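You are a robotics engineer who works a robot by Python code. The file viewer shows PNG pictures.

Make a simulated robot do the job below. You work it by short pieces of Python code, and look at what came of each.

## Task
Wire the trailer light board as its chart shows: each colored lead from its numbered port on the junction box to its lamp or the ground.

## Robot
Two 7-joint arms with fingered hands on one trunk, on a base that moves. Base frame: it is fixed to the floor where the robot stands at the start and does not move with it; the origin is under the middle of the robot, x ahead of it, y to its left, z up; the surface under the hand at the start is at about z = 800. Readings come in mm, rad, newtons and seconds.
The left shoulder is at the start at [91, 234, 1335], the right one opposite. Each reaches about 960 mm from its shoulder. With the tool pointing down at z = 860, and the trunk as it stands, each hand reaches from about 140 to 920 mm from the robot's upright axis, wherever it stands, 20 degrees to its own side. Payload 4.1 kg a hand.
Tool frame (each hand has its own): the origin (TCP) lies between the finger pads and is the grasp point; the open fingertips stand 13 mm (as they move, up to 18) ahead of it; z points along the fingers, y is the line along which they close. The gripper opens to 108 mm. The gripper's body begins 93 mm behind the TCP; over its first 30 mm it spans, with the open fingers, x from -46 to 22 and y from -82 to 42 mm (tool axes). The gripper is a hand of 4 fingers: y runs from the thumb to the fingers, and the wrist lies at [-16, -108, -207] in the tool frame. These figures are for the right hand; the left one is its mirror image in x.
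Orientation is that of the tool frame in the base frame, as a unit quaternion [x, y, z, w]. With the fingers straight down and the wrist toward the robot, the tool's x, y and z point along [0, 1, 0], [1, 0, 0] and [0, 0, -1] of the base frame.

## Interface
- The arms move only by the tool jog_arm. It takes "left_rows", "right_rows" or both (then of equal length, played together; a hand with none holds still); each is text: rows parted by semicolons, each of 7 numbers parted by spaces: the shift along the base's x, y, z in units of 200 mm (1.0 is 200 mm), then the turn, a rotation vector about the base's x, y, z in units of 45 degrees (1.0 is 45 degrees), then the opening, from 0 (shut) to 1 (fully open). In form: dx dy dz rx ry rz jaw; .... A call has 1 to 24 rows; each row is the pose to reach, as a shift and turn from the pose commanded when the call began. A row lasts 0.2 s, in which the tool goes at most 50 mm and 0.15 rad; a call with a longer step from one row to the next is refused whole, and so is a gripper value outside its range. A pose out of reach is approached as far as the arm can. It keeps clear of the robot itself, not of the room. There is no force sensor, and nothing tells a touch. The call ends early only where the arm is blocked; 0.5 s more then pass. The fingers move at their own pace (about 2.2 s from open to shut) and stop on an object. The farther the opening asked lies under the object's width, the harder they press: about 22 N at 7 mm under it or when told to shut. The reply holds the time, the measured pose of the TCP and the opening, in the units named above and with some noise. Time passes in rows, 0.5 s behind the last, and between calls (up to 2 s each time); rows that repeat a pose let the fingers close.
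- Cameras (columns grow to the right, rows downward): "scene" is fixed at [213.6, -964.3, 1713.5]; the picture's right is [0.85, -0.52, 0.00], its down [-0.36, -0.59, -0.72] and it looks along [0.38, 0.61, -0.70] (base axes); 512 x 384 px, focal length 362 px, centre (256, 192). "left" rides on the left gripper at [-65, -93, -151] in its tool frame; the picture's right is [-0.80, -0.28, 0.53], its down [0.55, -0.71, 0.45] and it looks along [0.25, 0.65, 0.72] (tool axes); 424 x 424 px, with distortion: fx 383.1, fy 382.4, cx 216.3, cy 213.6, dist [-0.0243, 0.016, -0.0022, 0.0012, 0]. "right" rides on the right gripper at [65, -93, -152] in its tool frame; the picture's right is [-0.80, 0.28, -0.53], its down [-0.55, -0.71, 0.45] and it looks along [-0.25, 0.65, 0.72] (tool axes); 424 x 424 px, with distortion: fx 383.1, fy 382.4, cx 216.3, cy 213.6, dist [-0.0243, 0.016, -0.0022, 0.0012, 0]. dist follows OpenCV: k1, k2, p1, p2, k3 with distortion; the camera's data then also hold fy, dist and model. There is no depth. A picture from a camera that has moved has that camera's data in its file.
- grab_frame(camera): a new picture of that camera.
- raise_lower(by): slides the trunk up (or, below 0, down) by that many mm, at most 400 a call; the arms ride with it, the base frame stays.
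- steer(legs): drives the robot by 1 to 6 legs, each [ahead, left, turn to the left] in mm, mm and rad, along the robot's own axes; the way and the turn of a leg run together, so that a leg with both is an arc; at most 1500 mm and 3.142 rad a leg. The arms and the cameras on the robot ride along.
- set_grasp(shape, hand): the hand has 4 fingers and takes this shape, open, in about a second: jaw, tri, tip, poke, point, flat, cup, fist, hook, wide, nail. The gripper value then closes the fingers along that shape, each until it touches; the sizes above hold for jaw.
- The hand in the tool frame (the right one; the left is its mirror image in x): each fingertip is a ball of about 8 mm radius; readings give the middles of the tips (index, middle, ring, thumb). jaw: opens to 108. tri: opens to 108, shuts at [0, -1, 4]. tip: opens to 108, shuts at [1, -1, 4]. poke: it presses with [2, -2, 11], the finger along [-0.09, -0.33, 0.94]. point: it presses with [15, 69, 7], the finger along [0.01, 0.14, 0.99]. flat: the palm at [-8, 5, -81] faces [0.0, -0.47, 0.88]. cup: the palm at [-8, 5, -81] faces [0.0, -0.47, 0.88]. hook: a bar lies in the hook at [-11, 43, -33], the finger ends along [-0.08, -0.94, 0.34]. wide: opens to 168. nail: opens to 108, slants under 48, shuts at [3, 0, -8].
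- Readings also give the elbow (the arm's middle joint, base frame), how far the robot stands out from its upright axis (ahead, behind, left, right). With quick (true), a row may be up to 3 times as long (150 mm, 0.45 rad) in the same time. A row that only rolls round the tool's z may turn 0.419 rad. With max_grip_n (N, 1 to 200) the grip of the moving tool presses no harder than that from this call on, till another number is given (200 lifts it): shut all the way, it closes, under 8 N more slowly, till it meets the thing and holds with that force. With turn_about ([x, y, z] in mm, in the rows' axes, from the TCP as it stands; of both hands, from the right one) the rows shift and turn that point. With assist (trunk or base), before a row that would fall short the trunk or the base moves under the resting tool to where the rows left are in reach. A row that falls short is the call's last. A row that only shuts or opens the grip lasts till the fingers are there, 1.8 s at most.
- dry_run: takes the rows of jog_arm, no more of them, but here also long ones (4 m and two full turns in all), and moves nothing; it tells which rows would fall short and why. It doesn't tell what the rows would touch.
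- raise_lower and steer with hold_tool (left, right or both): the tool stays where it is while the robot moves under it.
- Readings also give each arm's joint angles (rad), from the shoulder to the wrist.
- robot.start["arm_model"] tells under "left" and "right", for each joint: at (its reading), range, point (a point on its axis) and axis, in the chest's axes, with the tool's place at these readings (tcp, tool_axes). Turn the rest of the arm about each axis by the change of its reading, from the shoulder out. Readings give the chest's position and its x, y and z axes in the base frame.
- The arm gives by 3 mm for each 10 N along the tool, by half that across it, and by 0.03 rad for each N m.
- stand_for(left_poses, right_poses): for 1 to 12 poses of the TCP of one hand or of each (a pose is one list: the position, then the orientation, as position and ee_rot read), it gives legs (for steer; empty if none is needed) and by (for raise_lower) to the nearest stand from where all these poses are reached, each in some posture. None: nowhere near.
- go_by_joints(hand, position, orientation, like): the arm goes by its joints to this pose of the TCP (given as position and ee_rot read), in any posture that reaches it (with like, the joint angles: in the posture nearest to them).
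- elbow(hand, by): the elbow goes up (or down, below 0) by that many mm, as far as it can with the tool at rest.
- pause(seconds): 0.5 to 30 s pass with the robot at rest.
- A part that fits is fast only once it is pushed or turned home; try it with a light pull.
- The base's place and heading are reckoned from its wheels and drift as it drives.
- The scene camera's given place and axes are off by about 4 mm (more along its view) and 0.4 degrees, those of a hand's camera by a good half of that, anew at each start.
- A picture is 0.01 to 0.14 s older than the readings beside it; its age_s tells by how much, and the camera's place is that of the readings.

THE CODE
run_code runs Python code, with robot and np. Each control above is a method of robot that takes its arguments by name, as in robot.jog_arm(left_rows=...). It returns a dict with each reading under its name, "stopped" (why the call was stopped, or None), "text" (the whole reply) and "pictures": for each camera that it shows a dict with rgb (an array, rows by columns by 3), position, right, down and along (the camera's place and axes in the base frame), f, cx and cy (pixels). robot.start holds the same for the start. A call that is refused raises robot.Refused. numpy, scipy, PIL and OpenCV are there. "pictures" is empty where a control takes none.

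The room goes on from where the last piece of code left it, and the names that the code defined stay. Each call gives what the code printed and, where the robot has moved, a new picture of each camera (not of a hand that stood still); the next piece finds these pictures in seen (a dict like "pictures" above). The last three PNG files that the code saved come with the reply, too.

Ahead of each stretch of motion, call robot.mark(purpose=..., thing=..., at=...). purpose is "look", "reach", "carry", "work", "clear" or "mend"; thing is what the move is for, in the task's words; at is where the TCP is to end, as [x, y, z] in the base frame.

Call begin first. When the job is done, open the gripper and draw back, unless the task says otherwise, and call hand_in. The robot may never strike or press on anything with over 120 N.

Request:
begin()

```text
The code runs in /workdir/runs/start0.
clock: 0.0
left_position: [665.1, 43.0, 1270.6]
left_ee_rot: [0.707, 0.707, 0.0, 0.0]
left_width: 107.8
left_shape: jaw
left_fingertips: [[-9.7, 60.7, 3.8], [10.5, 61.2, 3.9], [28.1, 61.7, 0.4], [7.4, -60.2, 2.1]]
left_joint angles: [1.344, 0.595, -0.792, 1.901, 0.904, -1.89, 1.265]
left_elbow: [459.1, 340.9, 1303.0]
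right_position: [419.6, -529.1, 1337.5]
right_ee_rot: [0.707, 0.707, -0.001, 0.0]
right_width: 107.8
right_shape: jaw
right_fingertips: [[9.1, 61.0, 3.9], [-9.3, 62.4, 4.0], [-28.5, 61.8, -0.1], [-7.5, -61.0, 2.4]]
right_joint angles: [-0.194, 1.508, 0.948, 2.182, 1.634, -1.669, 0.524]
right_elbow: [58.4, -624.5, 1319.4]
trunk travel left (down, up): [-825.0, 115.0]
robot x, y, heading: [-1.5, -1.8, 0.001]
stands out: [748.0, 289.0, 409.0, 695.0]
chest position: [4.3, -2.8, 1318.9]
chest axes: [[1.0, 0.0, -0.0033], [0.0, 1.0, 0.0018], [0.0033, -0.0018, 1.0]]
at 0 s; pictures: scene, right, left
```

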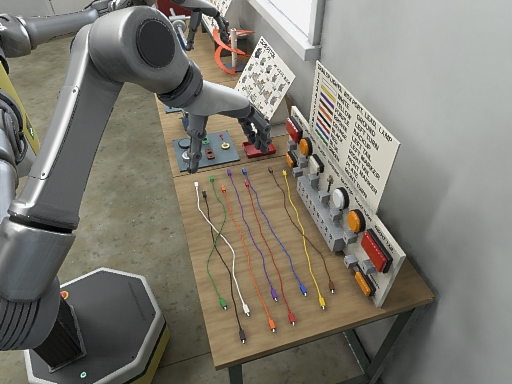

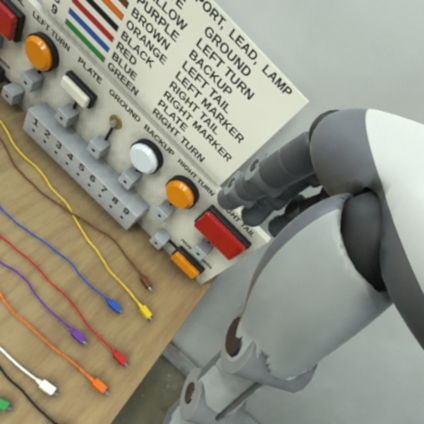

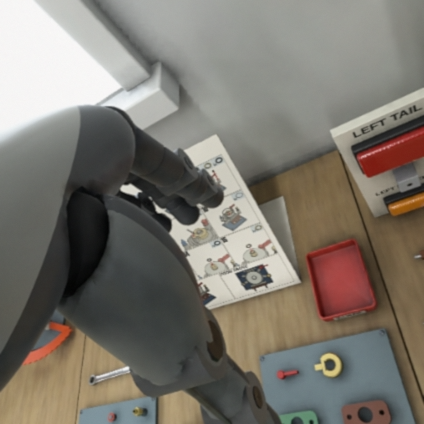

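```python
import numpy as np, cv2
from PIL import Image
print(robot.start.keys())
for k,p in robot.start['pictures'].items():
    print(k,{a:b for a,b in p.items() if a!='rgb'})
print(robot.start['arm_model'])
def save(img,name,crop=None,s=3):
    if crop is not None:
        x0,y0,x1,y1=crop; img=img[y0:y1,x0:x1]
    Image.fromarray(img).resize((int(img.shape[1]*s),int(img.shape[0]*s)),Image.LANCZOS).save(name)
P0=robot.start['pictures']
save(P0['scene']['rgb'],'a.png',(160,40,450,370),4)
save(P0['right']['rgb'],'b.png',None,3)
```

```text
dict_keys(['stopped', 'text', 'clock', 'left_position', 'left_ee_rot', 'left_width', 'left_shape', 'left_fingertips', 'left_joint angles', 'left_elbow', 'right_position', 'right_ee_rot', 'right_width', 'right_shape', 'right_fingertips', 'right_joint angles', 'right_elbow', 'trunk travel left (down, up)', 'robot x, y, heading', 'stands out', 'chest position', 'chest axes', 'pictures', 'arm_model'])
scene {'position': array([ 213.6, -964.3, 1713.5]), 'right': array([ 0.8526, -0.5226,  0.    ]), 'down': array([-0.3637, -0.5934, -0.7181]), 'along': array([ 0.3753,  0.6123, -0.6959]), 'f': 362.3, 'cx': 256.0, 'cy': 192.0, 'age_s': 0.068}
right {'position': array([ 327.7, -465.8, 1487.3]), 'right': array([ 0.2823, -0.7985,  0.5318]), 'down': array([-0.7066, -0.548 , -0.4477]), 'along': array([ 0.6488, -0.2494, -0.7189]), 'f': 383.1, 'cx': 216.3, 'cy': 213.6, 'fy': 382.4, 'dist': array([-0.0243,  0.016 , -0.0022,  0.0012,  0.    ]), 'model': 'radial', 'age_s': 0.07}
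left {'position': array([ 573. ,  -21.2, 1421.5]), 'right': array([-0.2838, -0.7966, -0.5337]), 'down': array([-0.706 ,  0.5503, -0.4459]), 'along': array([ 0.6488,  0.2502, -0.7186]), 'f': 383.1, 'cx': 216.3, 'cy': 213.6, 'fy': 382.4, 'dist': array([-0.0243,  0.016 , -0.0022,  0.0012,  0.    ]), 'model': 'radial', 'age_s': 0.072}
{'left': {'at': [1.34408, 0.59533, -0.79308, 1.90119, 0.90338, -1.89089, 1.26519], 'range': [[-1.15192, 2.96706], [-0.40143, 2.56563], [-2.56563, 2.56563], [0.03491, 2.51327], [-2.86234, 2.86234], [-2.00713, 2.00713], [-3.00197, 3.00197]], 'point': [[65.6, 168.1, 0.2], [86.8, 236.7, 16.3], [193.9, 275.9, 2.8], [455.2, 341.0, -15.6], [490.5, 247.0, 30.1], [548.1, 63.8, 163.3], [581.5, 63.7, 119.5]], 'axis': [[0.001, -0.9559, -0.2938], [0.2217, -0.2862, 0.9322], [-0.9326, -0.3413, 0.117], [0.0418, -0.4243, -0.9046], [-0.0364, 0.9041, -0.4257], [-0.7584, -0.3024, -0.5774], [-0.6063, 0.0021, 0.7953]], 'slides': [False, False, False, False, False, False, False], 'tcp': [657.5, 47.1, -43.0], 'tool_axes': [[-0.0001, 1.0, -0.0026], [1.0, 0.0001, 0.0056], [0.0056, -0.0026, -1.0]]}, 'right': {'at': [-0.19443, 1.50727, 0.94806, 2.18236, 1.63328, -1.66836, 0.5243], 'range': [[-1.15192, 2.96706], [-0.40143, 2.56563], [-2.56563, 2.56563], [0.03491, 2.51327], [-2.86234, 2.86234], [-2.00713, 2.00713], [-3.00197, 3.00197]], 'point': [[65.6, -163.2, 0.8], [61.4, -236.7, 1.3], [53.5, -351.1, -5.0], [57.8, -620.9, 1.9], [135.1, -595.4, 76.2], [301.6, -539.5, 230.4], [335.0, -539.6, 186.7]], 'axis': [[-0.001, -0.9548, 0.2973], [-0.9817, 0.0575, 0.1813], [-0.0686, -0.9961, -0.0555], [-0.694, 0.0076, 0.72], [0.6262, 0.4999, 0.5983], [0.3981, -0.8648, 0.306], [0.6063, -0.0024, -0.7953]], 'slides': [False, False, False, False, False, False, False], 'tcp': [411.0, -523.9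, 24.0], 'tool_axes': [[0.0001, 1.0, -0.0029], [1.0, 0.0, 0.0056], [0.0056, -0.0029, -1.0]]}}
at 0 s; pictures: a.png, b.png
```

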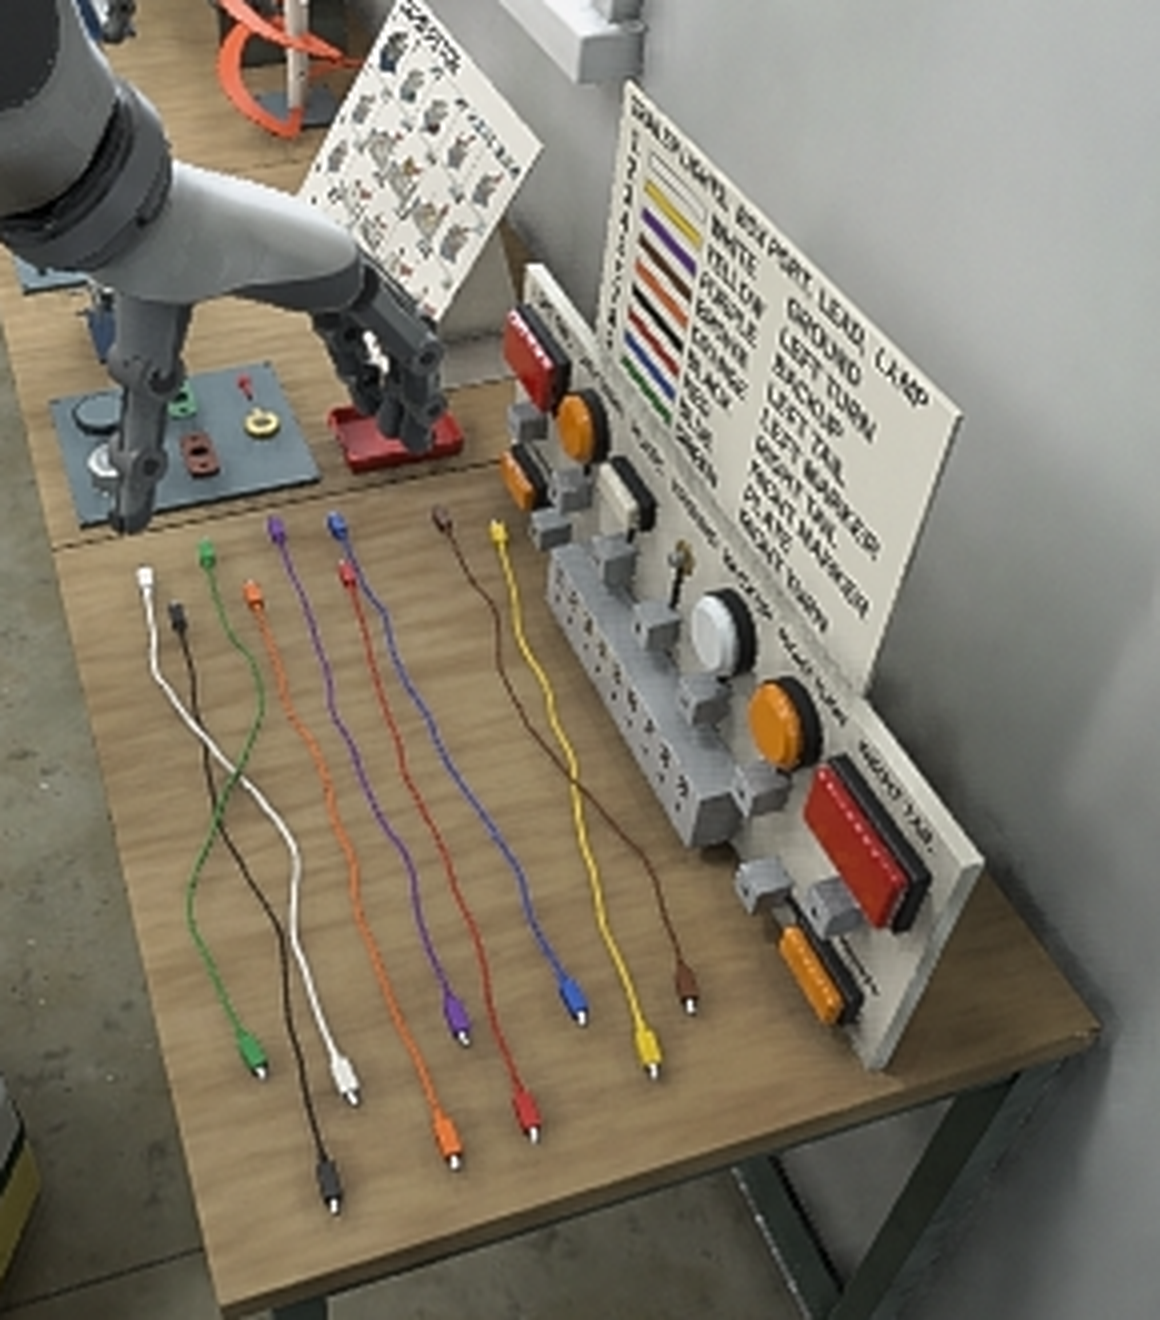

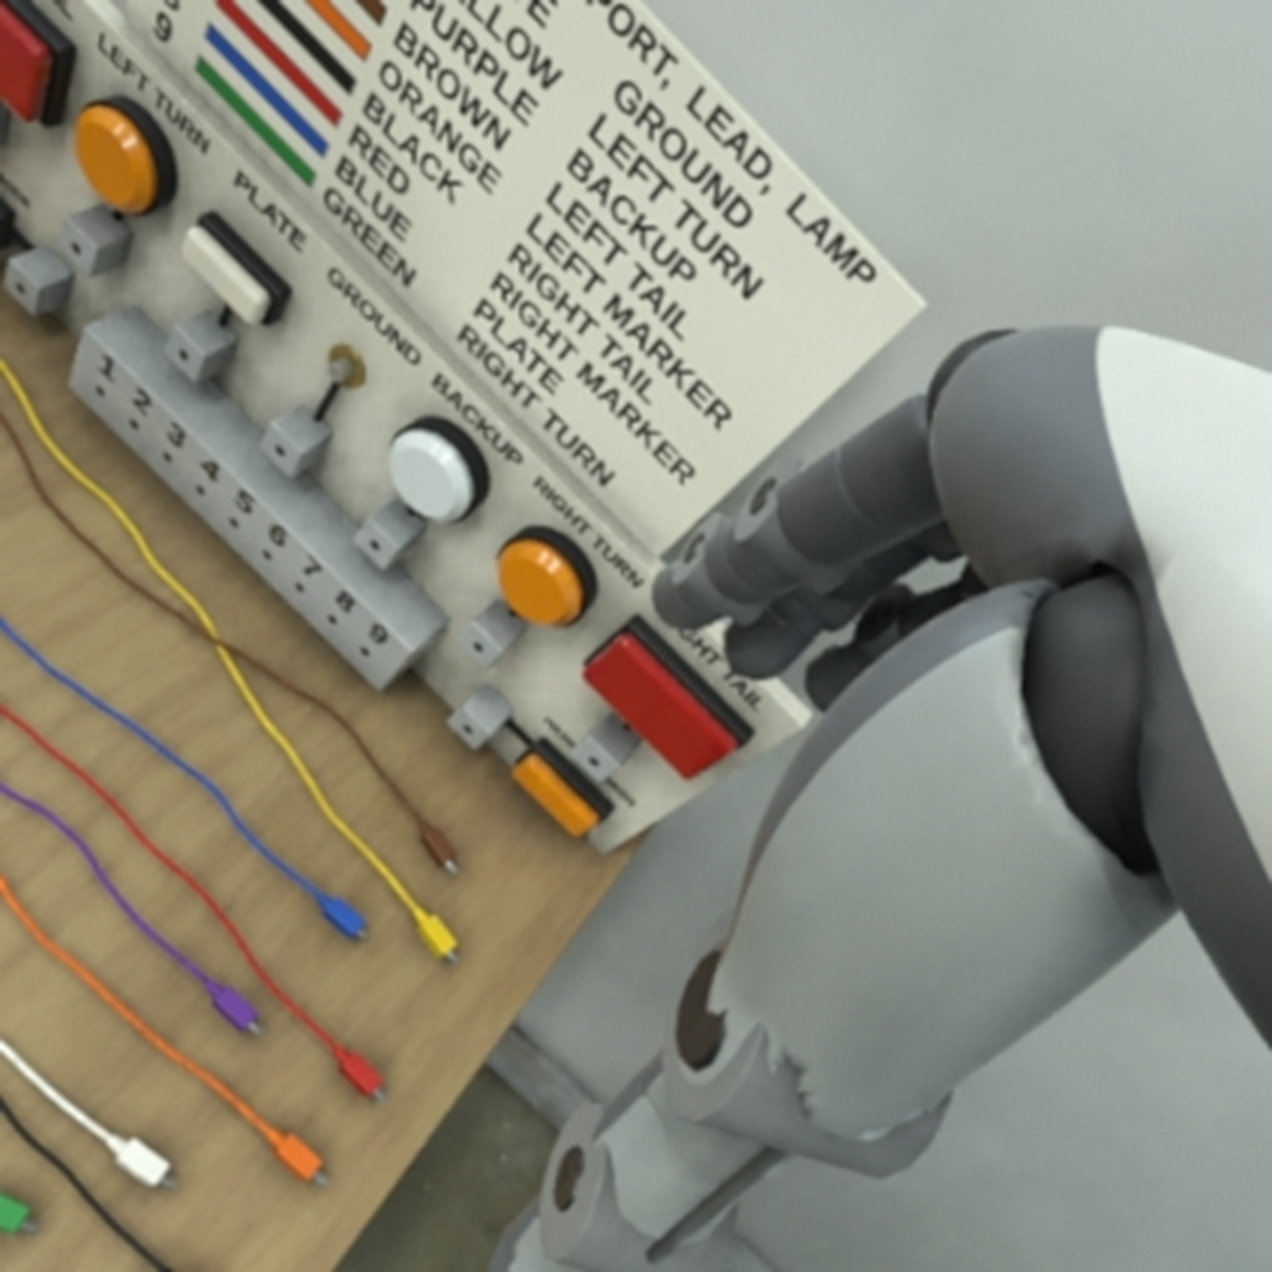

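```python
import time
from scipy.spatial.transform import Rotation as Rot
from scipy.optimize import least_squares
def grab(cam,n=6):
    ims=[];ps=[]
    for i in range(n):
        r=robot.grab_frame(camera=cam)
        p=r['pictures'][cam]; ims.append(p['rgb'].astype(np.float32)); ps.append(p)
    p=dict(ps[-1])
    for k in ['position','right','down','along']:
        p[k]=np.mean([q[k] for q in ps],0)
    p['rgb']=np.clip(np.mean(ims,0)+.5,0,255).astype(np.uint8)
    p['r']=r
    return p
def camR(p):
    M=np.array([p['right'],p['down'],p['along']]); U,S,Vt=np.linalg.svd(M); return U@Vt
def Kof(p): return np.array([[p['f'],0,p['cx']],[0,p.get('fy',p['f']),p['cy']],[0,0,1.]])
def proj(p,X):
    X=np.atleast_2d(np.array(X,float)); c=(X-p['position'])@camR(p).T
    d=np.array(p.get('dist',np.zeros(5)),float)
    uv,_=cv2.projectPoints(c.reshape(-1,1,3),np.zeros(3),np.zeros(3),Kof(p),d)
    return uv.reshape(-1,2)
def ray(p,uv):
    d=np.array(p.get('dist',np.zeros(5)),float)
    n=cv2.undistortPoints(np.array(uv,float).reshape(-1,1,2),Kof(p),d).reshape(-1,2)
    v=np.c_[n,np.ones(len(n))]@camR(p)
    return v/np.linalg.norm(v,axis=1)[:,None]
def onplane(p,uv,z=800,n=(0,0,1)):
    v=ray(p,uv); n=np.array(n,float); t=(z-p['position']@n)/(v@n)
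    return p['position']+v*t[:,None]
def tri(obs):
    A=np.zeros((3,3));b=np.zeros(3)
    for p,uv in obs:
        v=ray(p,uv)[0]; M=np.eye(3)-np.outer(v,v); A+=M; b+=M@p['position']
    X=np.linalg.solve(A,b)
    return X,[np.round(proj(p,X)[0]-np.array(uv),1) for p,uv in obs]
np.set_printoptions(suppress=True,precision=2,linewidth=160)
t=time.time()
S0=grab('scene',8);R0=grab('right',8);L0=grab('left',8)
print(time.time()-t, S0['r']['text'])
def zoom(p,name,crop,s=6,grid=10,pts=None):
    img=p['rgb'] if isinstance(p,dict) else p
    x0,y0,x1,y1=crop
    x0=max(0,x0);y0=max(0,y0);x1=min(img.shape[1],x1);y1=min(img.shape[0],y1)
    im=cv2.resize(img[y0:y1,x0:x1],None,fx=s,fy=s,interpolation=cv2.INTER_CUBIC)
    im=np.ascontiguousarray(im)
    if grid:
        for x in range((x0//grid+1)*grid,x1,grid):
            X=int((x-x0+.5)*s); cv2.line(im,(X,0),(X,8),(255,255,0),1); cv2.putText(im,str(x),(X-12,20),0,.38,(255,255,0),1)
        for y in range((y0//grid+1)*grid,y1,grid):
            Y=int((y-y0+.5)*s); cv2.line(im,(0,Y),(8,Y),(255,255,0),1); cv2.putText(im,str(y),(10,Y+4),0,.38,(255,255,0),1)
    if pts is not None:
        for u,v in pts:
            if np.isfinite(u) and abs(u)<5000 and abs(v)<5000:
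                cv2.drawMarker(im,(int(round((u-x0+.5)*s-.5)),int(round((v-y0+.5)*s-.5))),(0,255,255),cv2.MARKER_CROSS,7,1)
    if name: Image.fromarray(im).save(name)
    return im
zoom(S0,'a.png',(270,90,410,310),6)
zoom(R0,'b.png',(0,50,230,290),5)
zoom(L0,'c.png',(300,80,424,300),5)
```

```text
5.648844003677368 taken
at 0 s; pictures: a.png, b.png, c.png
```

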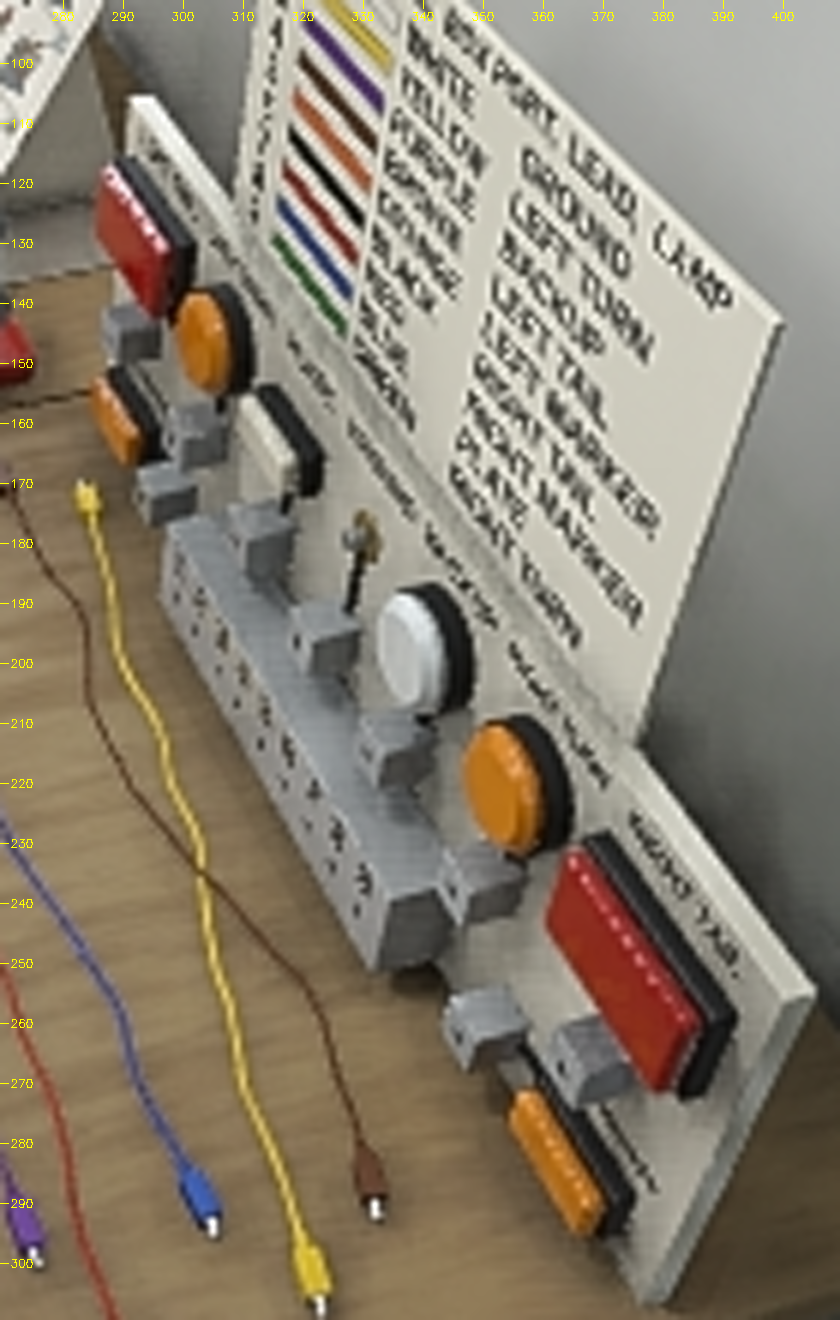

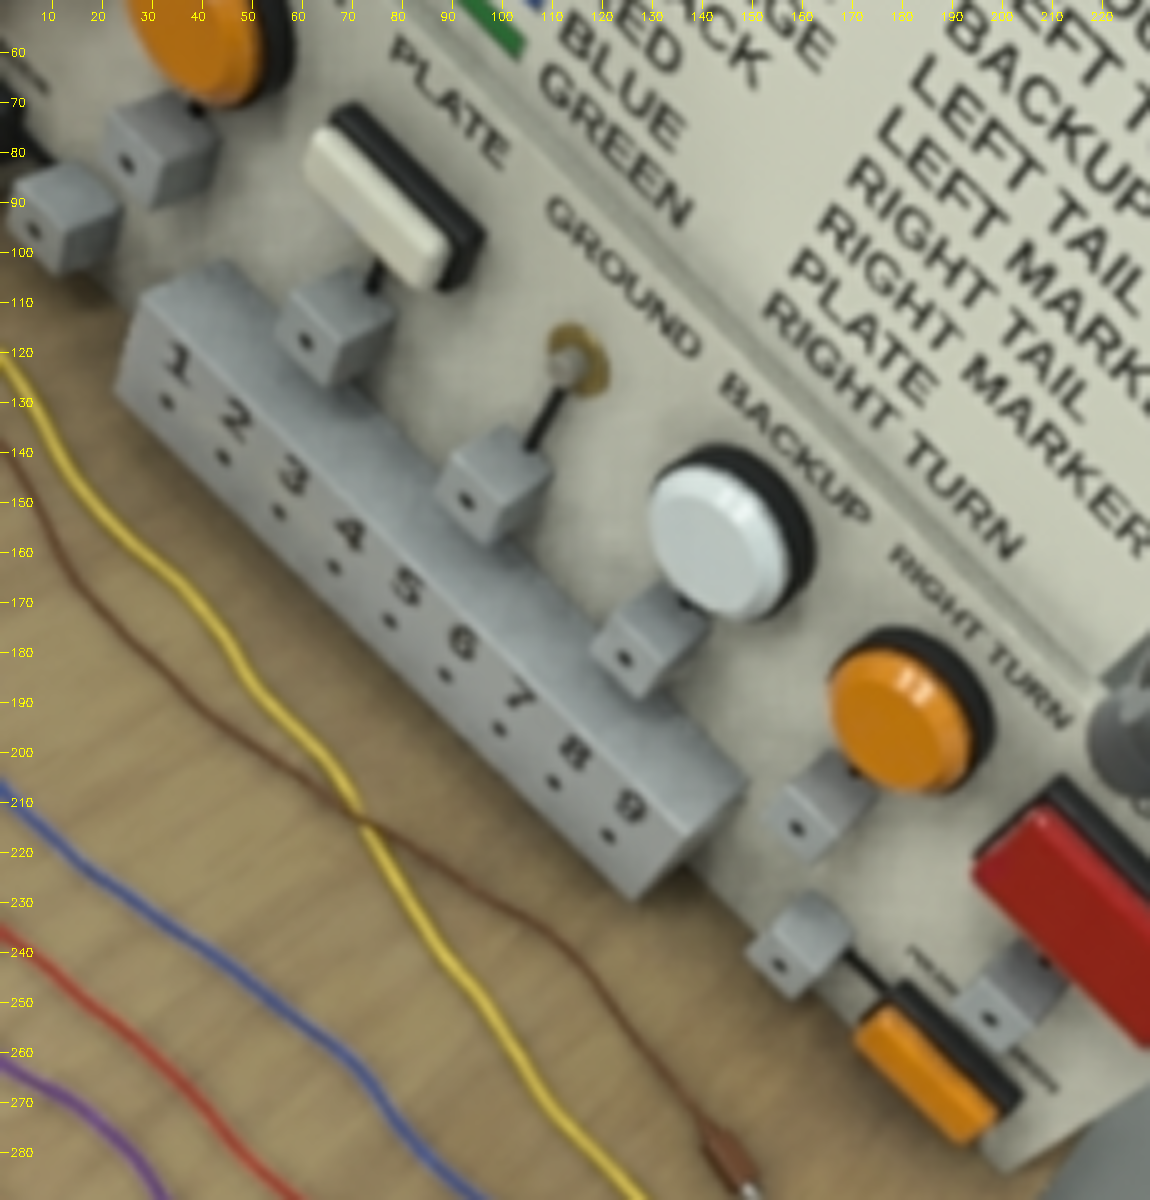

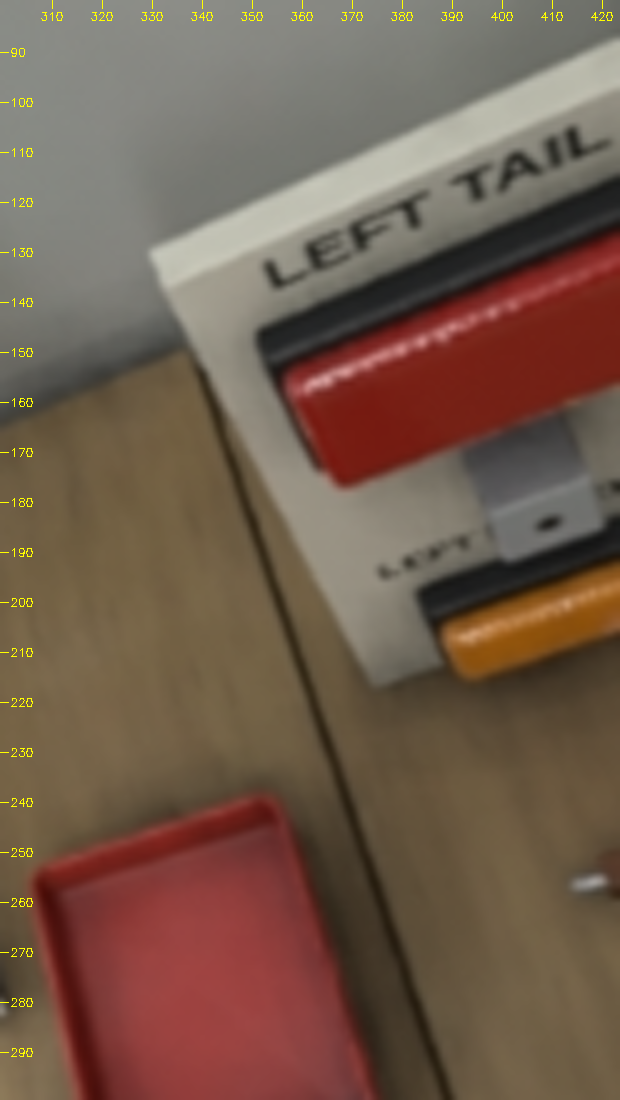

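```python
def blob(p,uv,r=3,dark=True):
    g=p['rgb'].astype(float).mean(2); u,v=uv
    for it in range(3):
        x0,y0=int(round(u)),int(round(v))
        w=g[y0-r:y0+r+1,x0-r:x0+r+1]
        bg=np.median(np.r_[w[0],w[-1],w[:,0],w[:,-1]])
        d=(bg-w) if dark else (w-bg)
        d=np.clip(d-0.3*d.max(),0,None)
        yy,xx=np.mgrid[y0-r:y0+r+1,x0-r:x0+r+1]
        u,v=(d*xx).sum()/d.sum(),(d*yy).sum()/d.sum()
    return np.array([u,v])
cR=lambda X,Y:(X/5-.5,Y/5+50-.5)
cS=lambda X,Y:(X/6+270-.5,Y/6+90-.5)
hR={'1':(168,402),'2':(224,457),'3':(279,512),'4':(334,567),'5':(390,621),'6':(445,675),'7':(500,729),'8':(555,782),'9':(609,836),'LM':(34,229),'LTurn':(127,163),'PL':(306,340),'GND':(466,499),'BK':(625,657),'RTurn':(797,827),'RM':(780,964),'RTail':(990,1018)}
hS={'1':(176,597),'2':(195,631),'3':(217,669),'4':(238,704),'5':(261,743),'6':(284,786),'7':(308,826),'8':(332,868),'9':(357,909),'LM':(143,497),'LTurn':(174,439),'PL':(235,540),'GND':(297,641),'BK':(369,754),'RTurn':(452,886),'RM':(459,1038),'RTail':(565,1069)}
H0={}
for k in hR:
    a=blob(R0,cR(*hR[k]),3); b=cS(*hS[k])
    X,e=tri([(R0,a),(S0,b)]); H0[k]=X; print(k,X,e,a)
zoom(S0,'a.png',(180,150,350,360),6)
zoom(R0,'b.png',(0,260,170,424),7)
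```

```text
1 [ 798.39 -285.88  870.2 ] [array([ 0.2, -0.3]), array([-0.1,  0.1])] [ 32.92 130.01]
2 [ 791.16 -313.43  870.32] [array([ 0.1, -0.3]), array([-0.1,  0.1])] [ 44.17 141.05]
3 [ 786.97 -340.    865.97] [array([ 0.1, -0.1]), array([-0. ,  0.1])] [ 55.3  152.01]
4 [ 779.84 -367.5   866.36] [array([ 0.2, -0.3]), array([-0.1,  0.2])] [ 66.27 162.98]
5 [ 774.26 -395.06  864.35] [array([ 0.2, -0.3]), array([-0.1,  0.1])] [ 77.46 173.81]
6 [ 768.94 -422.68  860.76] [array([-0. ,  0.1]), array([ 0., -0.])] [ 88.54 184.57]
7 [ 762.32 -450.43  860.21] [array([ 0.1, -0.1]), array([-0.,  0.])] [ 99.39 195.4 ]
8 [ 755.34 -478.26  859.87] [array([ 0.1, -0.1]), array([-0. ,  0.1])] [110.24 206.09]
9 [ 747.49 -506.23  861.68] [array([ 0.2, -0.3]), array([-0.2,  0.2])] [121.16 216.8 ]
LM [ 827.18 -210.42  871.78] [array([ 1.1, -2. ]), array([-0.7,  1. ])] [ 4.27 97.85]
LTurn [ 821.57 -241.5   942.3 ] [array([ 0.4, -1. ]), array([-0.3,  0.5])] [24.95 82.35]
PL [ 802.28 -323.02  939.42] [array([ 0.3, -0.6]), array([-0.2,  0.3])] [ 60.74 117.88]
GND [ 784.61 -398.02  936.95] [array([ 0.3, -0.5]), array([-0.2,  0.3])] [ 92.89 149.84]
BK [ 769.44 -473.34  931.2 ] [array([ 0.3, -0.6]), array([-0.3,  0.3])] [124.32 181.39]
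RTurn [ 747.48 -557.25  932.9 ] [array([ 0.4, -0.7]), array([-0.4,  0.4])] [158.93 215.21]
RM [ 740.02 -587.94  854.09] [array([ 1. , -1.7]), array([-1.,  1.])] [152.93 245.2 ]
RTail [ 725.79 -654.76  925.81] [array([ 0.5, -1. ]), array([-0.6,  0.6])] [196.69 254.23]
at 0 s; pictures: a.png, b.png
```

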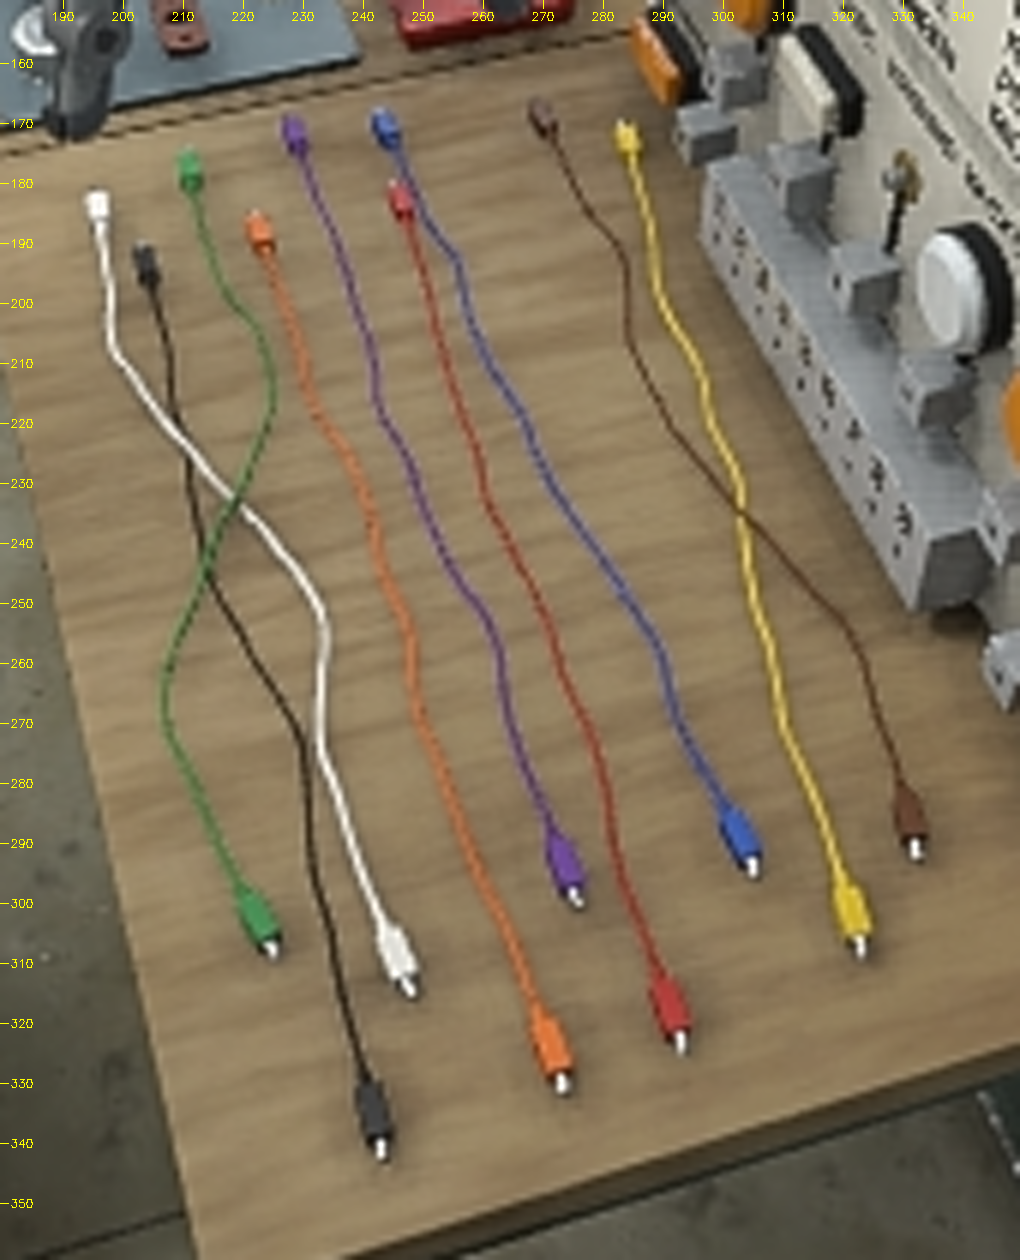

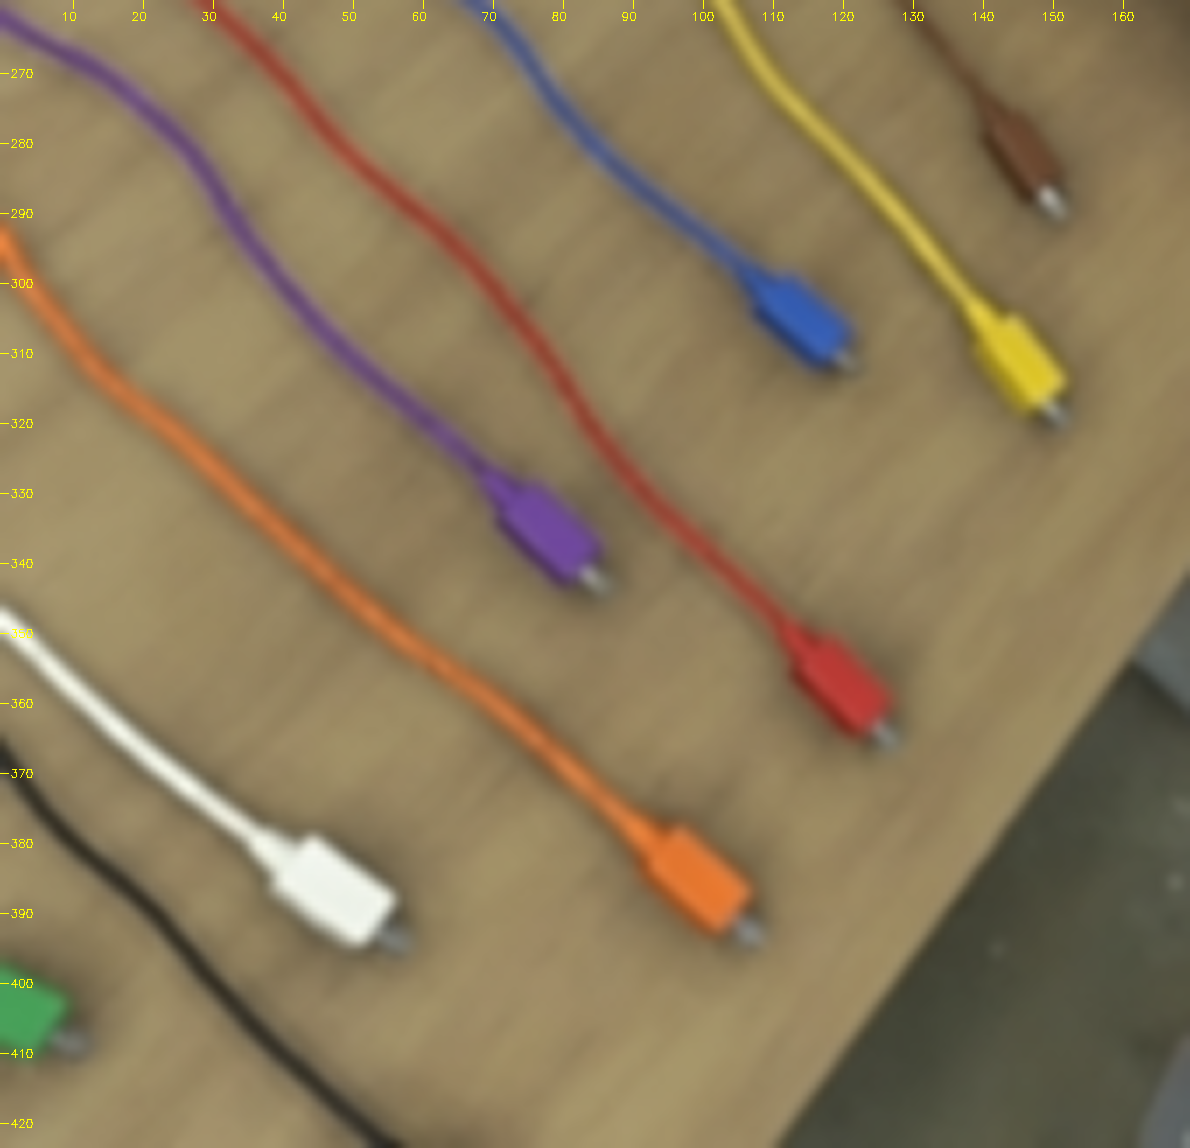

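```python
cS=lambda X,Y:(X/6+180-.5,Y/6+150-.5)
cR=lambda X,Y:(X/7-.5,Y/7+260-.5)
tS={'brown':(916,852),'yellow':(860,948),'blue':(753,868),'red':(681,1045),'purple':(576,898),'orange':(562,1084),'white':(410,989),'green':(273,950)}
tR={'brown':(1054,207),'yellow':(1057,416),'blue':(848,361),'red':(886,737),'purple':(596,582),'orange':(751,933),'white':(399,940),'green':(73,1044)}
for k in tS:
    print(k,tri([(R0,cR(*tR[k])),(S0,cS(*tS[k]))]))
bS={'brown':((910,815),(542,118)),'yellow':((852,912),(627,137)),'blue':((740,836),(385,127)),'red':((670,1008),(401,201)),'purple':((565,866),(294,135)),'orange':((551,1048),(260,233)),'white':((397,955),(98,207)),'green':((259,920),(190,171)),'black':((375,1111),(147,264))}
for k,(a,b) in bS.items():
    A=onplane(S0,cS(*a),806)[0];B=onplane(S0,cS(*b),806)[0]
    print(k,A,B,np.linalg.norm(A-B))
for n,uv in dict(tab_nr=(215,366),tab_fr=(435,296),tab_nl=(174,177),board_br=(378,306),).items(): print(n,onplane(S0,uv,800))
# top-down rectified view of scene
def topdown(p,name,x0=300,x1=950,y0=-800,y1=-50,z=803,s=1.6,pts=None):
    W=int((y1-y0)*s);Hh=int((x1-x0)*s)
    yy,xx=np.meshgrid(y1-np.arange(W)/s,x1-np.arange(Hh)/s)
    X=np.c_[xx.ravel(),yy.ravel(),np.full(xx.size,z)]
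    c=(X-p['position'])@camR(p).T
    n=c[:,:2]/np.maximum(c[:,2:],1e-3)
    d=np.array(p.get('dist',np.zeros(5)),float); r2=(n**2).sum(1)
    f=1+d[0]*r2+d[1]*r2**2
    u=n[:,0]*f+2*d[2]*n[:,0]*n[:,1]+d[3]*(r2+2*n[:,0]**2); v=n[:,1]*f+d[2]*(r2+2*n[:,1]**2)+2*d[3]*n[:,0]*n[:,1]
    K=Kof(p); U=(u*K[0,0]+K[0,2]).reshape(Hh,W).astype(np.float32);V=(v*K[1,1]+K[1,2]).reshape(Hh,W).astype(np.float32)
    im=cv2.remap(p['rgb'],U,V,cv2.INTER_CUBIC)
    st=50 if (x1-x0)>250 else 10
    for x in range(int(np.ceil(x0/st))*st,int(x1),st):
        Y=int((x1-x)*s); cv2.line(im,(0,Y),(10,Y),(255,255,0),1); cv2.putText(im,str(x),(12,Y+4),0,.4,(255,255,0),1)
    for y in range(int(np.ceil(y0/st))*st,int(y1),st):
        Xp=int((y1-y)*s); cv2.line(im,(Xp,0),(Xp,10),(255,255,0),1); cv2.putText(im,str(y),(Xp-16,22),0,.4,(255,255,0),1)
    if pts is not None:
        for q in pts: cv2.drawMarker(im,(int((y1-q[1])*s),int((x1-q[0])*s)),(0,255,255),cv2.MARKER_CROSS,7,1)
    if name: Image.fromarray(im).save(name)
    return im
topdown(S0,'a.png',pts=list(H0.values()));topdown(R0,'b.png',pts=list(H0.values()))
```

```text
brown (array([ 665.47, -627.02,  826.12]), [array([-0. ,  0.1]), array([ 0., -0.])])
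yellow (array([ 612.78, -651.48,  828.02]), [array([-0.1,  0.1]), array([ 0.1, -0.1])])
blue (array([ 597.46, -594.99,  827.25]), [array([-0.3,  0.5]), array([ 0.3, -0.2])])
red (array([ 521.  , -645.64,  825.22]), [array([-0.3,  0.5]), array([ 0.3, -0.2])])
purple (array([ 520.87, -565.36,  826.8 ]), [array([-0.4,  0.6]), array([ 0.3, -0.2])])
orange (array([ 467.8 , -634.64,  828.37]), [array([-0.5,  0.8]), array([ 0.5, -0.3])])
white (array([ 435.62, -564.59,  827.99]), [array([-0.9,  1.2]), array([ 0.6, -0.3])])
green (array([ 394.05, -517.04,  827.13]), [array([-1.3,  1.5]), array([ 0.8, -0.3])])
brown [ 685.91 -602.73  806.  ] [814.38 -86.05 806.  ] 532.4091009279091
yellow [ 630.59 -627.88  806.  ] [ 850.3  -129.83  806.  ] 544.3528374103887
blue [ 610.48 -569.64  806.  ] [724.06 -41.06 806.  ] 540.6507667590846
red [ 532.59 -622.31  806.  ] [ 697.49 -106.52  806.  ] 541.5112172654228
purple [ 531.64 -539.75  806.  ] [670.8  -17.54 806.  ] 540.4296840262041
orange [ 477.63 -610.27  806.  ] [610.13 -86.53 806.  ] 540.2425270458507
white [ 442.49 -537.46  806.  ] [536.15 -14.01 806.  ] 531.7679853311348
green [ 397.54 -489.72  806.  ] [599.08 -13.78 806.  ] 516.8512138746753
black [ 398.23 -594.51  806.  ] [540.04 -75.11 806.  ] 538.416012651974
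tab_nr [[ 304.99 -625.14  800.  ]]
tab_fr [[ 914.49 -778.23  800.  ]]
tab_nl [[484.23  71.1  800.  ]]
board_br [[ 756.56 -716.99  800.  ]]
at 0 s; pictures: a.png, b.png
```

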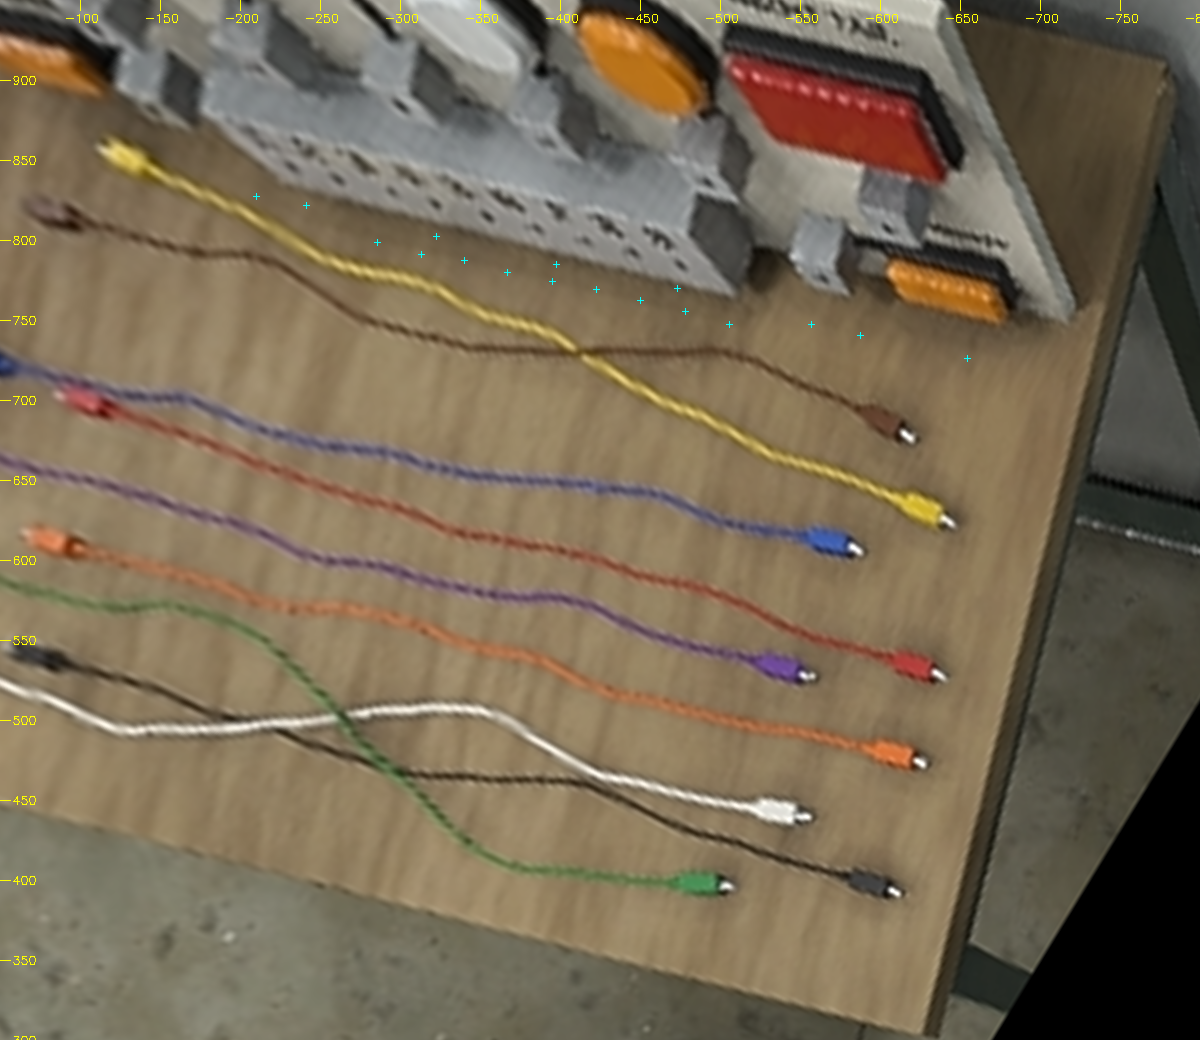

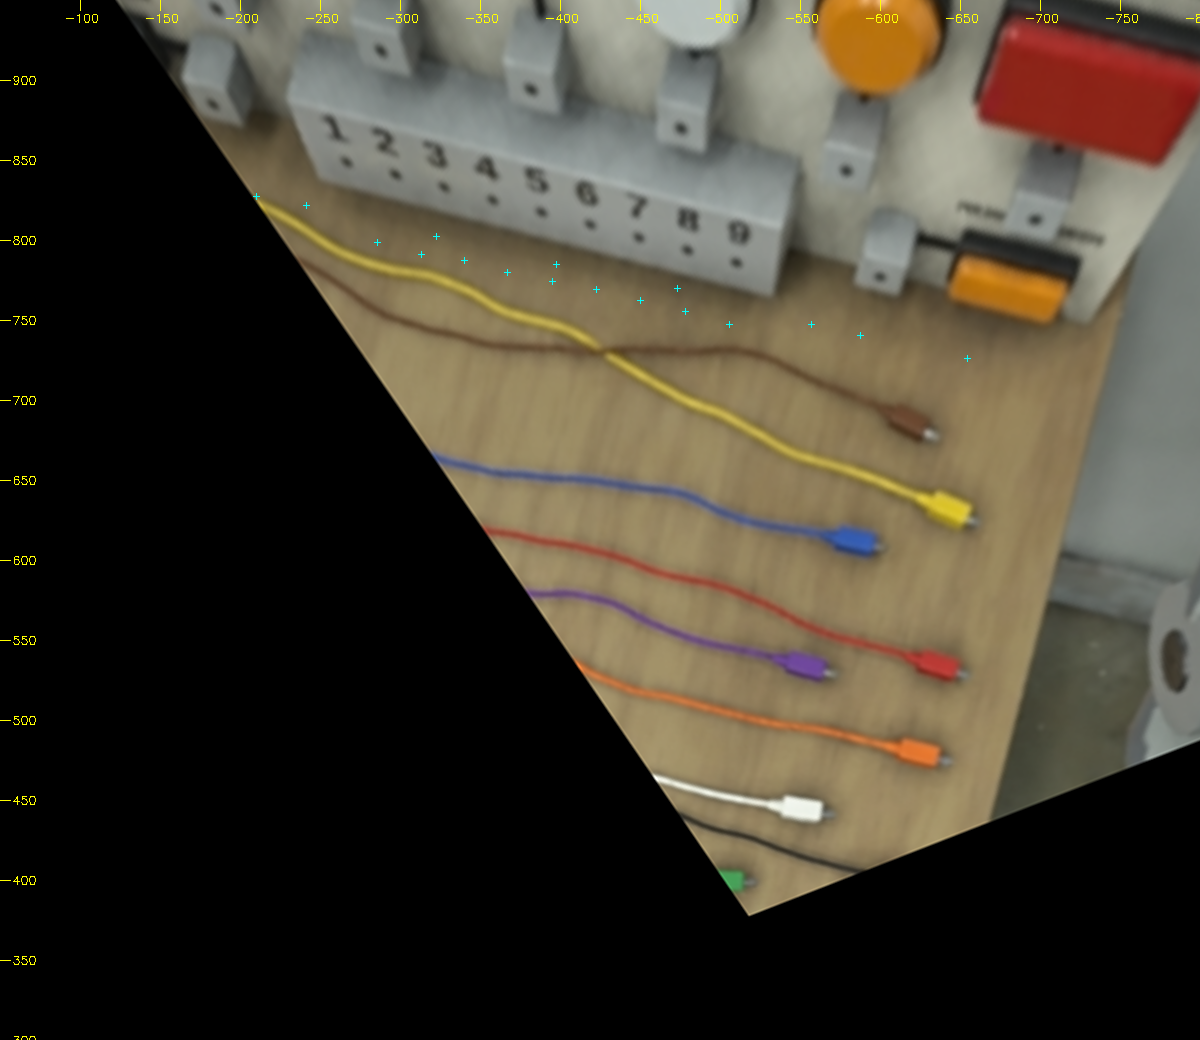

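```python
AM=robot.start['arm_model']
def fk(hand,q,chest=None,CA=None,allpts=False):
    m=AM[hand]; R=np.eye(3); t=np.zeros(3); pts=[]; axs=[]
    for i in range(7):
        a=np.array(m['axis'][i]); a/=np.linalg.norm(a); p=np.array(m['point'][i])
        pts.append(R@p+t); axs.append(R@a)
        Ri=Rot.from_rotvec(a*(q[i]-m['at'][i])).as_matrix()
        t=R@(p-Ri@p)+t; R=R@Ri
    P=R@np.array(m['tcp'])+t; T=R@np.array(m['tool_axes']).T
    pts=np.array(pts); axs=np.array(axs)
    if chest is not None:
        P=chest+CA.T@P; T=CA.T@T; pts=chest+pts@CA; axs=axs@CA
    return (P,T,pts,axs) if allpts else (P,T)
st=robot.start
print(fk('right',st['right_joint angles'],np.array(st['chest position']),np.array(st['chest axes'])))
def ik(hand,P,T,chest,CA,q0,w=0.02,qref=None):
    rg=np.array(AM[hand]['range']); mid=rg.mean(1); half=(rg[:,1]-rg[:,0])/2
    def f(q):
        p,t=fk(hand,q,chest,CA)
        return np.r_[(p-P)/10,Rot.from_matrix(t@T.T).as_rotvec()*30,w*((q-mid)/half)**3*3 if qref is None else w*(q-qref)]
    s=least_squares(f,np.clip(q0,rg[:,0]+1e-3,rg[:,1]-1e-3),bounds=(rg[:,0],rg[:,1]),max_nfev=80)
    r=f(s.x); return s.x,np.linalg.norm(r[:3])*10,np.linalg.norm(r[3:6])/30,np.min(np.minimum(s.x-rg[:,0],rg[:,1]-s.x))
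th=np.radians(-13.5); U=np.array([np.cos(th),np.sin(th),0]); V=np.array([-np.sin(th),np.cos(th),0]); Z=np.array([0,0,1.])
O=np.array([785,-385,850.])
def toolR(hand,d,alpha,roll=0):
    # d: pin direction; index side toward the pin; hand leans back by alpha; roll>0 lifts the thumb side
    d=np.array(d,float); d/=np.linalg.norm(d)
    up=Z-d*(Z@d); up/=np.linalg.norm(up)
    sg=1 if hand=='right' else -1
    up=Rot.from_rotvec(d*np.radians(roll)*sg).apply(up)
    a=np.radians(alpha)
    z=d*np.sin(a)-up*np.cos(a); x=sg*(d*np.cos(a)+up*np.sin(a)); y=np.cross(z,x)
    return np.c_[x,y,z]
def uvz(u,v,z): return O+u*U+v*V+(z-O[2])*Z
def chest_at(u,v,hd,z):
    c=uvz(u,v,z); a=th+np.radians(hd)
    return c,np.array([[np.cos(a),np.sin(a),0],[-np.sin(a),np.cos(a),0],[0,0,1]])
print((np.array([4.3,-2.8,0])-O)@U,(np.array([4.3,-2.8,0])-O)@V)
for name,(c,CA) in {'here':(np.array(st['chest position']),np.array(st['chest axes'])),'here_low':(np.array(st['chest position'])-[0,0,100],np.array(st['chest axes'])),'centre':chest_at(-780,0,0,1319),'centre_low':chest_at(-780,0,0,1220)}.items():
    print(name)
    for lab,P,T in [('pick yel',uvz(-5,265,815),toolR('right',V,35)),('pick wh',uvz(-330,300,815),toolR('right',V,35)),('ins1 r0',uvz(-15,112,850),toolR('right',U,35,0)),('ins9 r0',uvz(-15,-112,850),toolR('right',U,35,0)),('ins1 r30',uvz(-15,112,850),toolR('right',U,35,30)),('ins9 r30',uvz(-15,-112,850),toolR('right',U,35,30))]:
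        best=None
        for q0 in [np.array(st['right_joint angles']),np.array([1,.5,0,1.5,0,-.5,0]),np.array([1,.5,0,1.5,1.5,-1,0]),np.array([1,.5,0,1.5,-1,-1,2])]:
            r=ik('right',P,T,c,CA,q0)
            sc=r[1]+r[2]*100-r[3]
            if best is None or sc<best[0]: best=(sc,r)
        r=best[1]; print('  ',lab,r[0],'err %.1f %.3f margin %.2f'%r[1:],'elbow',fk('right',r[0],c,CA,True)[2][3].round())
```

```text
(array([ 415.32, -526.68, 1340.8 ]), array([[-0.,  1.,  0.],
       [ 1.,  0., -0.],
       [-0.,  0., -1.]]))
-848.3520149201931 189.38898801368663
here
   pick yel [ 0.89  0.33 -1.02  0.71  0.86 -0.34  1.07] err 0.0 0.000 margin 0.67 elbow [ 394. -292. 1103.]
   pick wh [ 0.14  0.34 -0.86  1.8  -0.17 -0.9   1.54] err 0.0 0.000 margin 0.71 elbow [ 147. -343.  957.]
   ins1 r0 [ 0.8   0.02 -0.28  0.59 -0.58 -1.35  2.57] err 0.0 0.000 margin 0.42 elbow [ 370. -196. 1070.]
   ins9 r0 [ 0.57  0.19  0.11  0.92 -0.68 -1.17  2.18] err 0.0 0.000 margin 0.59 elbow [ 313. -291. 1020.]
   ins1 r30 [ 0.66  0.04 -0.01  0.99 -0.29 -1.27  2.38] err 0.0 0.000 margin 0.44 elbow [ 335. -224. 1034.]
   ins9 r30 [ 0.51  0.34  0.1   1.12 -0.   -1.23  2.11] err 0.0 0.000 margin 0.74 elbow [ 296. -349. 1023.]
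here_low
   pick yel [ 0.87  0.49 -0.91  1.09  0.69 -0.6   1.25] err 0.0 0.000 margin 0.89 elbow [ 390. -352. 1020.]
   pick wh [ 0.23  0.38 -0.85  2.07 -0.06 -1.19  1.52] err 0.0 0.000 margin 0.45 elbow [ 182. -356.  869.]
   ins1 r0 [ 0.79  0.02 -0.17  0.91 -0.64 -1.57  2.33] err 0.0 0.000 margin 0.42 elbow [ 368. -201.  968.]
   ins9 r0 [ 0.6   0.19  0.15  1.18 -0.64 -1.38  1.97] err 0.0 0.000 margin 0.59 elbow [ 323. -291.  928.]
   ins1 r30 [ 0.72  0.01  0.07  1.21 -0.32 -1.51  2.25] err 0.0 0.000 margin 0.41 elbow [ 350. -212.  948.]
   ins9 r30 [ 0.68  0.14  0.52  1.28 -0.29 -1.44  1.77] err 0.0 0.000 margin 0.54 elbow [ 345. -278.  945.]
centre
   pick yel [ 1.21 -0.3  -2.57  0.26  1.36 -0.05  2.07] err 45.7 0.021 margin 0.00 elbow [ 368. -339. 1138.]
   pick wh [ 0.52 -0.09 -1.39  1.32 -0.27 -0.97  1.98] err 0.0 0.000 margin 0.31 elbow [ 236. -414.  991.]
   ins1 r0 [ 1.27 -0.4  -2.36  0.26  1.43 -1.24  3.  ] err 36.3 0.083 margin 0.00 elbow [ 361. -294. 1158.]
   ins9 r0 [ 0.76 -0.03 -0.71  0.79 -0.35 -1.48  2.61] err 0.0 0.000 margin 0.37 elbow [ 322. -449. 1054.]
   ins1 r30 [ 1.04 -0.29 -0.82  0.4   0.12 -1.14  2.93] err 0.0 0.000 margin 0.08 elbow [ 363. -339. 1132.]
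   ins9 r30 [ 0.62  0.01 -0.39  1.12 -0.15 -1.33  2.47] err 0.0 0.000 margin 0.41 elbow [ 284. -473. 1022.]
centre_low
   pick yel [ 1.38 -0.25 -2.15  0.36  1.55 -0.21  1.58] err 4.8 0.006 margin 0.15 elbow [ 396. -333. 1099.]
   pick wh [ 0.67 -0.05 -1.39  1.6  -0.11 -1.23  1.96] err 0.0 0.000 margin 0.35 elbow [ 283. -432.  921.]
   ins1 r0 [ 1.48 -0.37 -2.31  0.36  1.55 -1.36  2.99] err 10.6 0.026 margin 0.02 elbow [ 386. -288. 1120.]
   ins9 r0 [ 0.76 -0.05 -0.51  1.05 -0.49 -1.66  2.38] err 0.0 0.000 margin 0.35 elbow [ 324. -447.  957.]
   ins1 r30 [ 1.   -0.2  -0.7   0.83  0.05 -1.49  2.83] err 0.0 0.000 margin 0.17 elbow [ 368. -377. 1022.]
   ins9 r30 [ 0.69  0.09 -0.44  1.35 -0.03 -1.6   2.47] err 0.0 0.000 margin 0.41 elbow [ 302. -503.  941.]
at 0 s; pictures: none, as the robot has not moved
```

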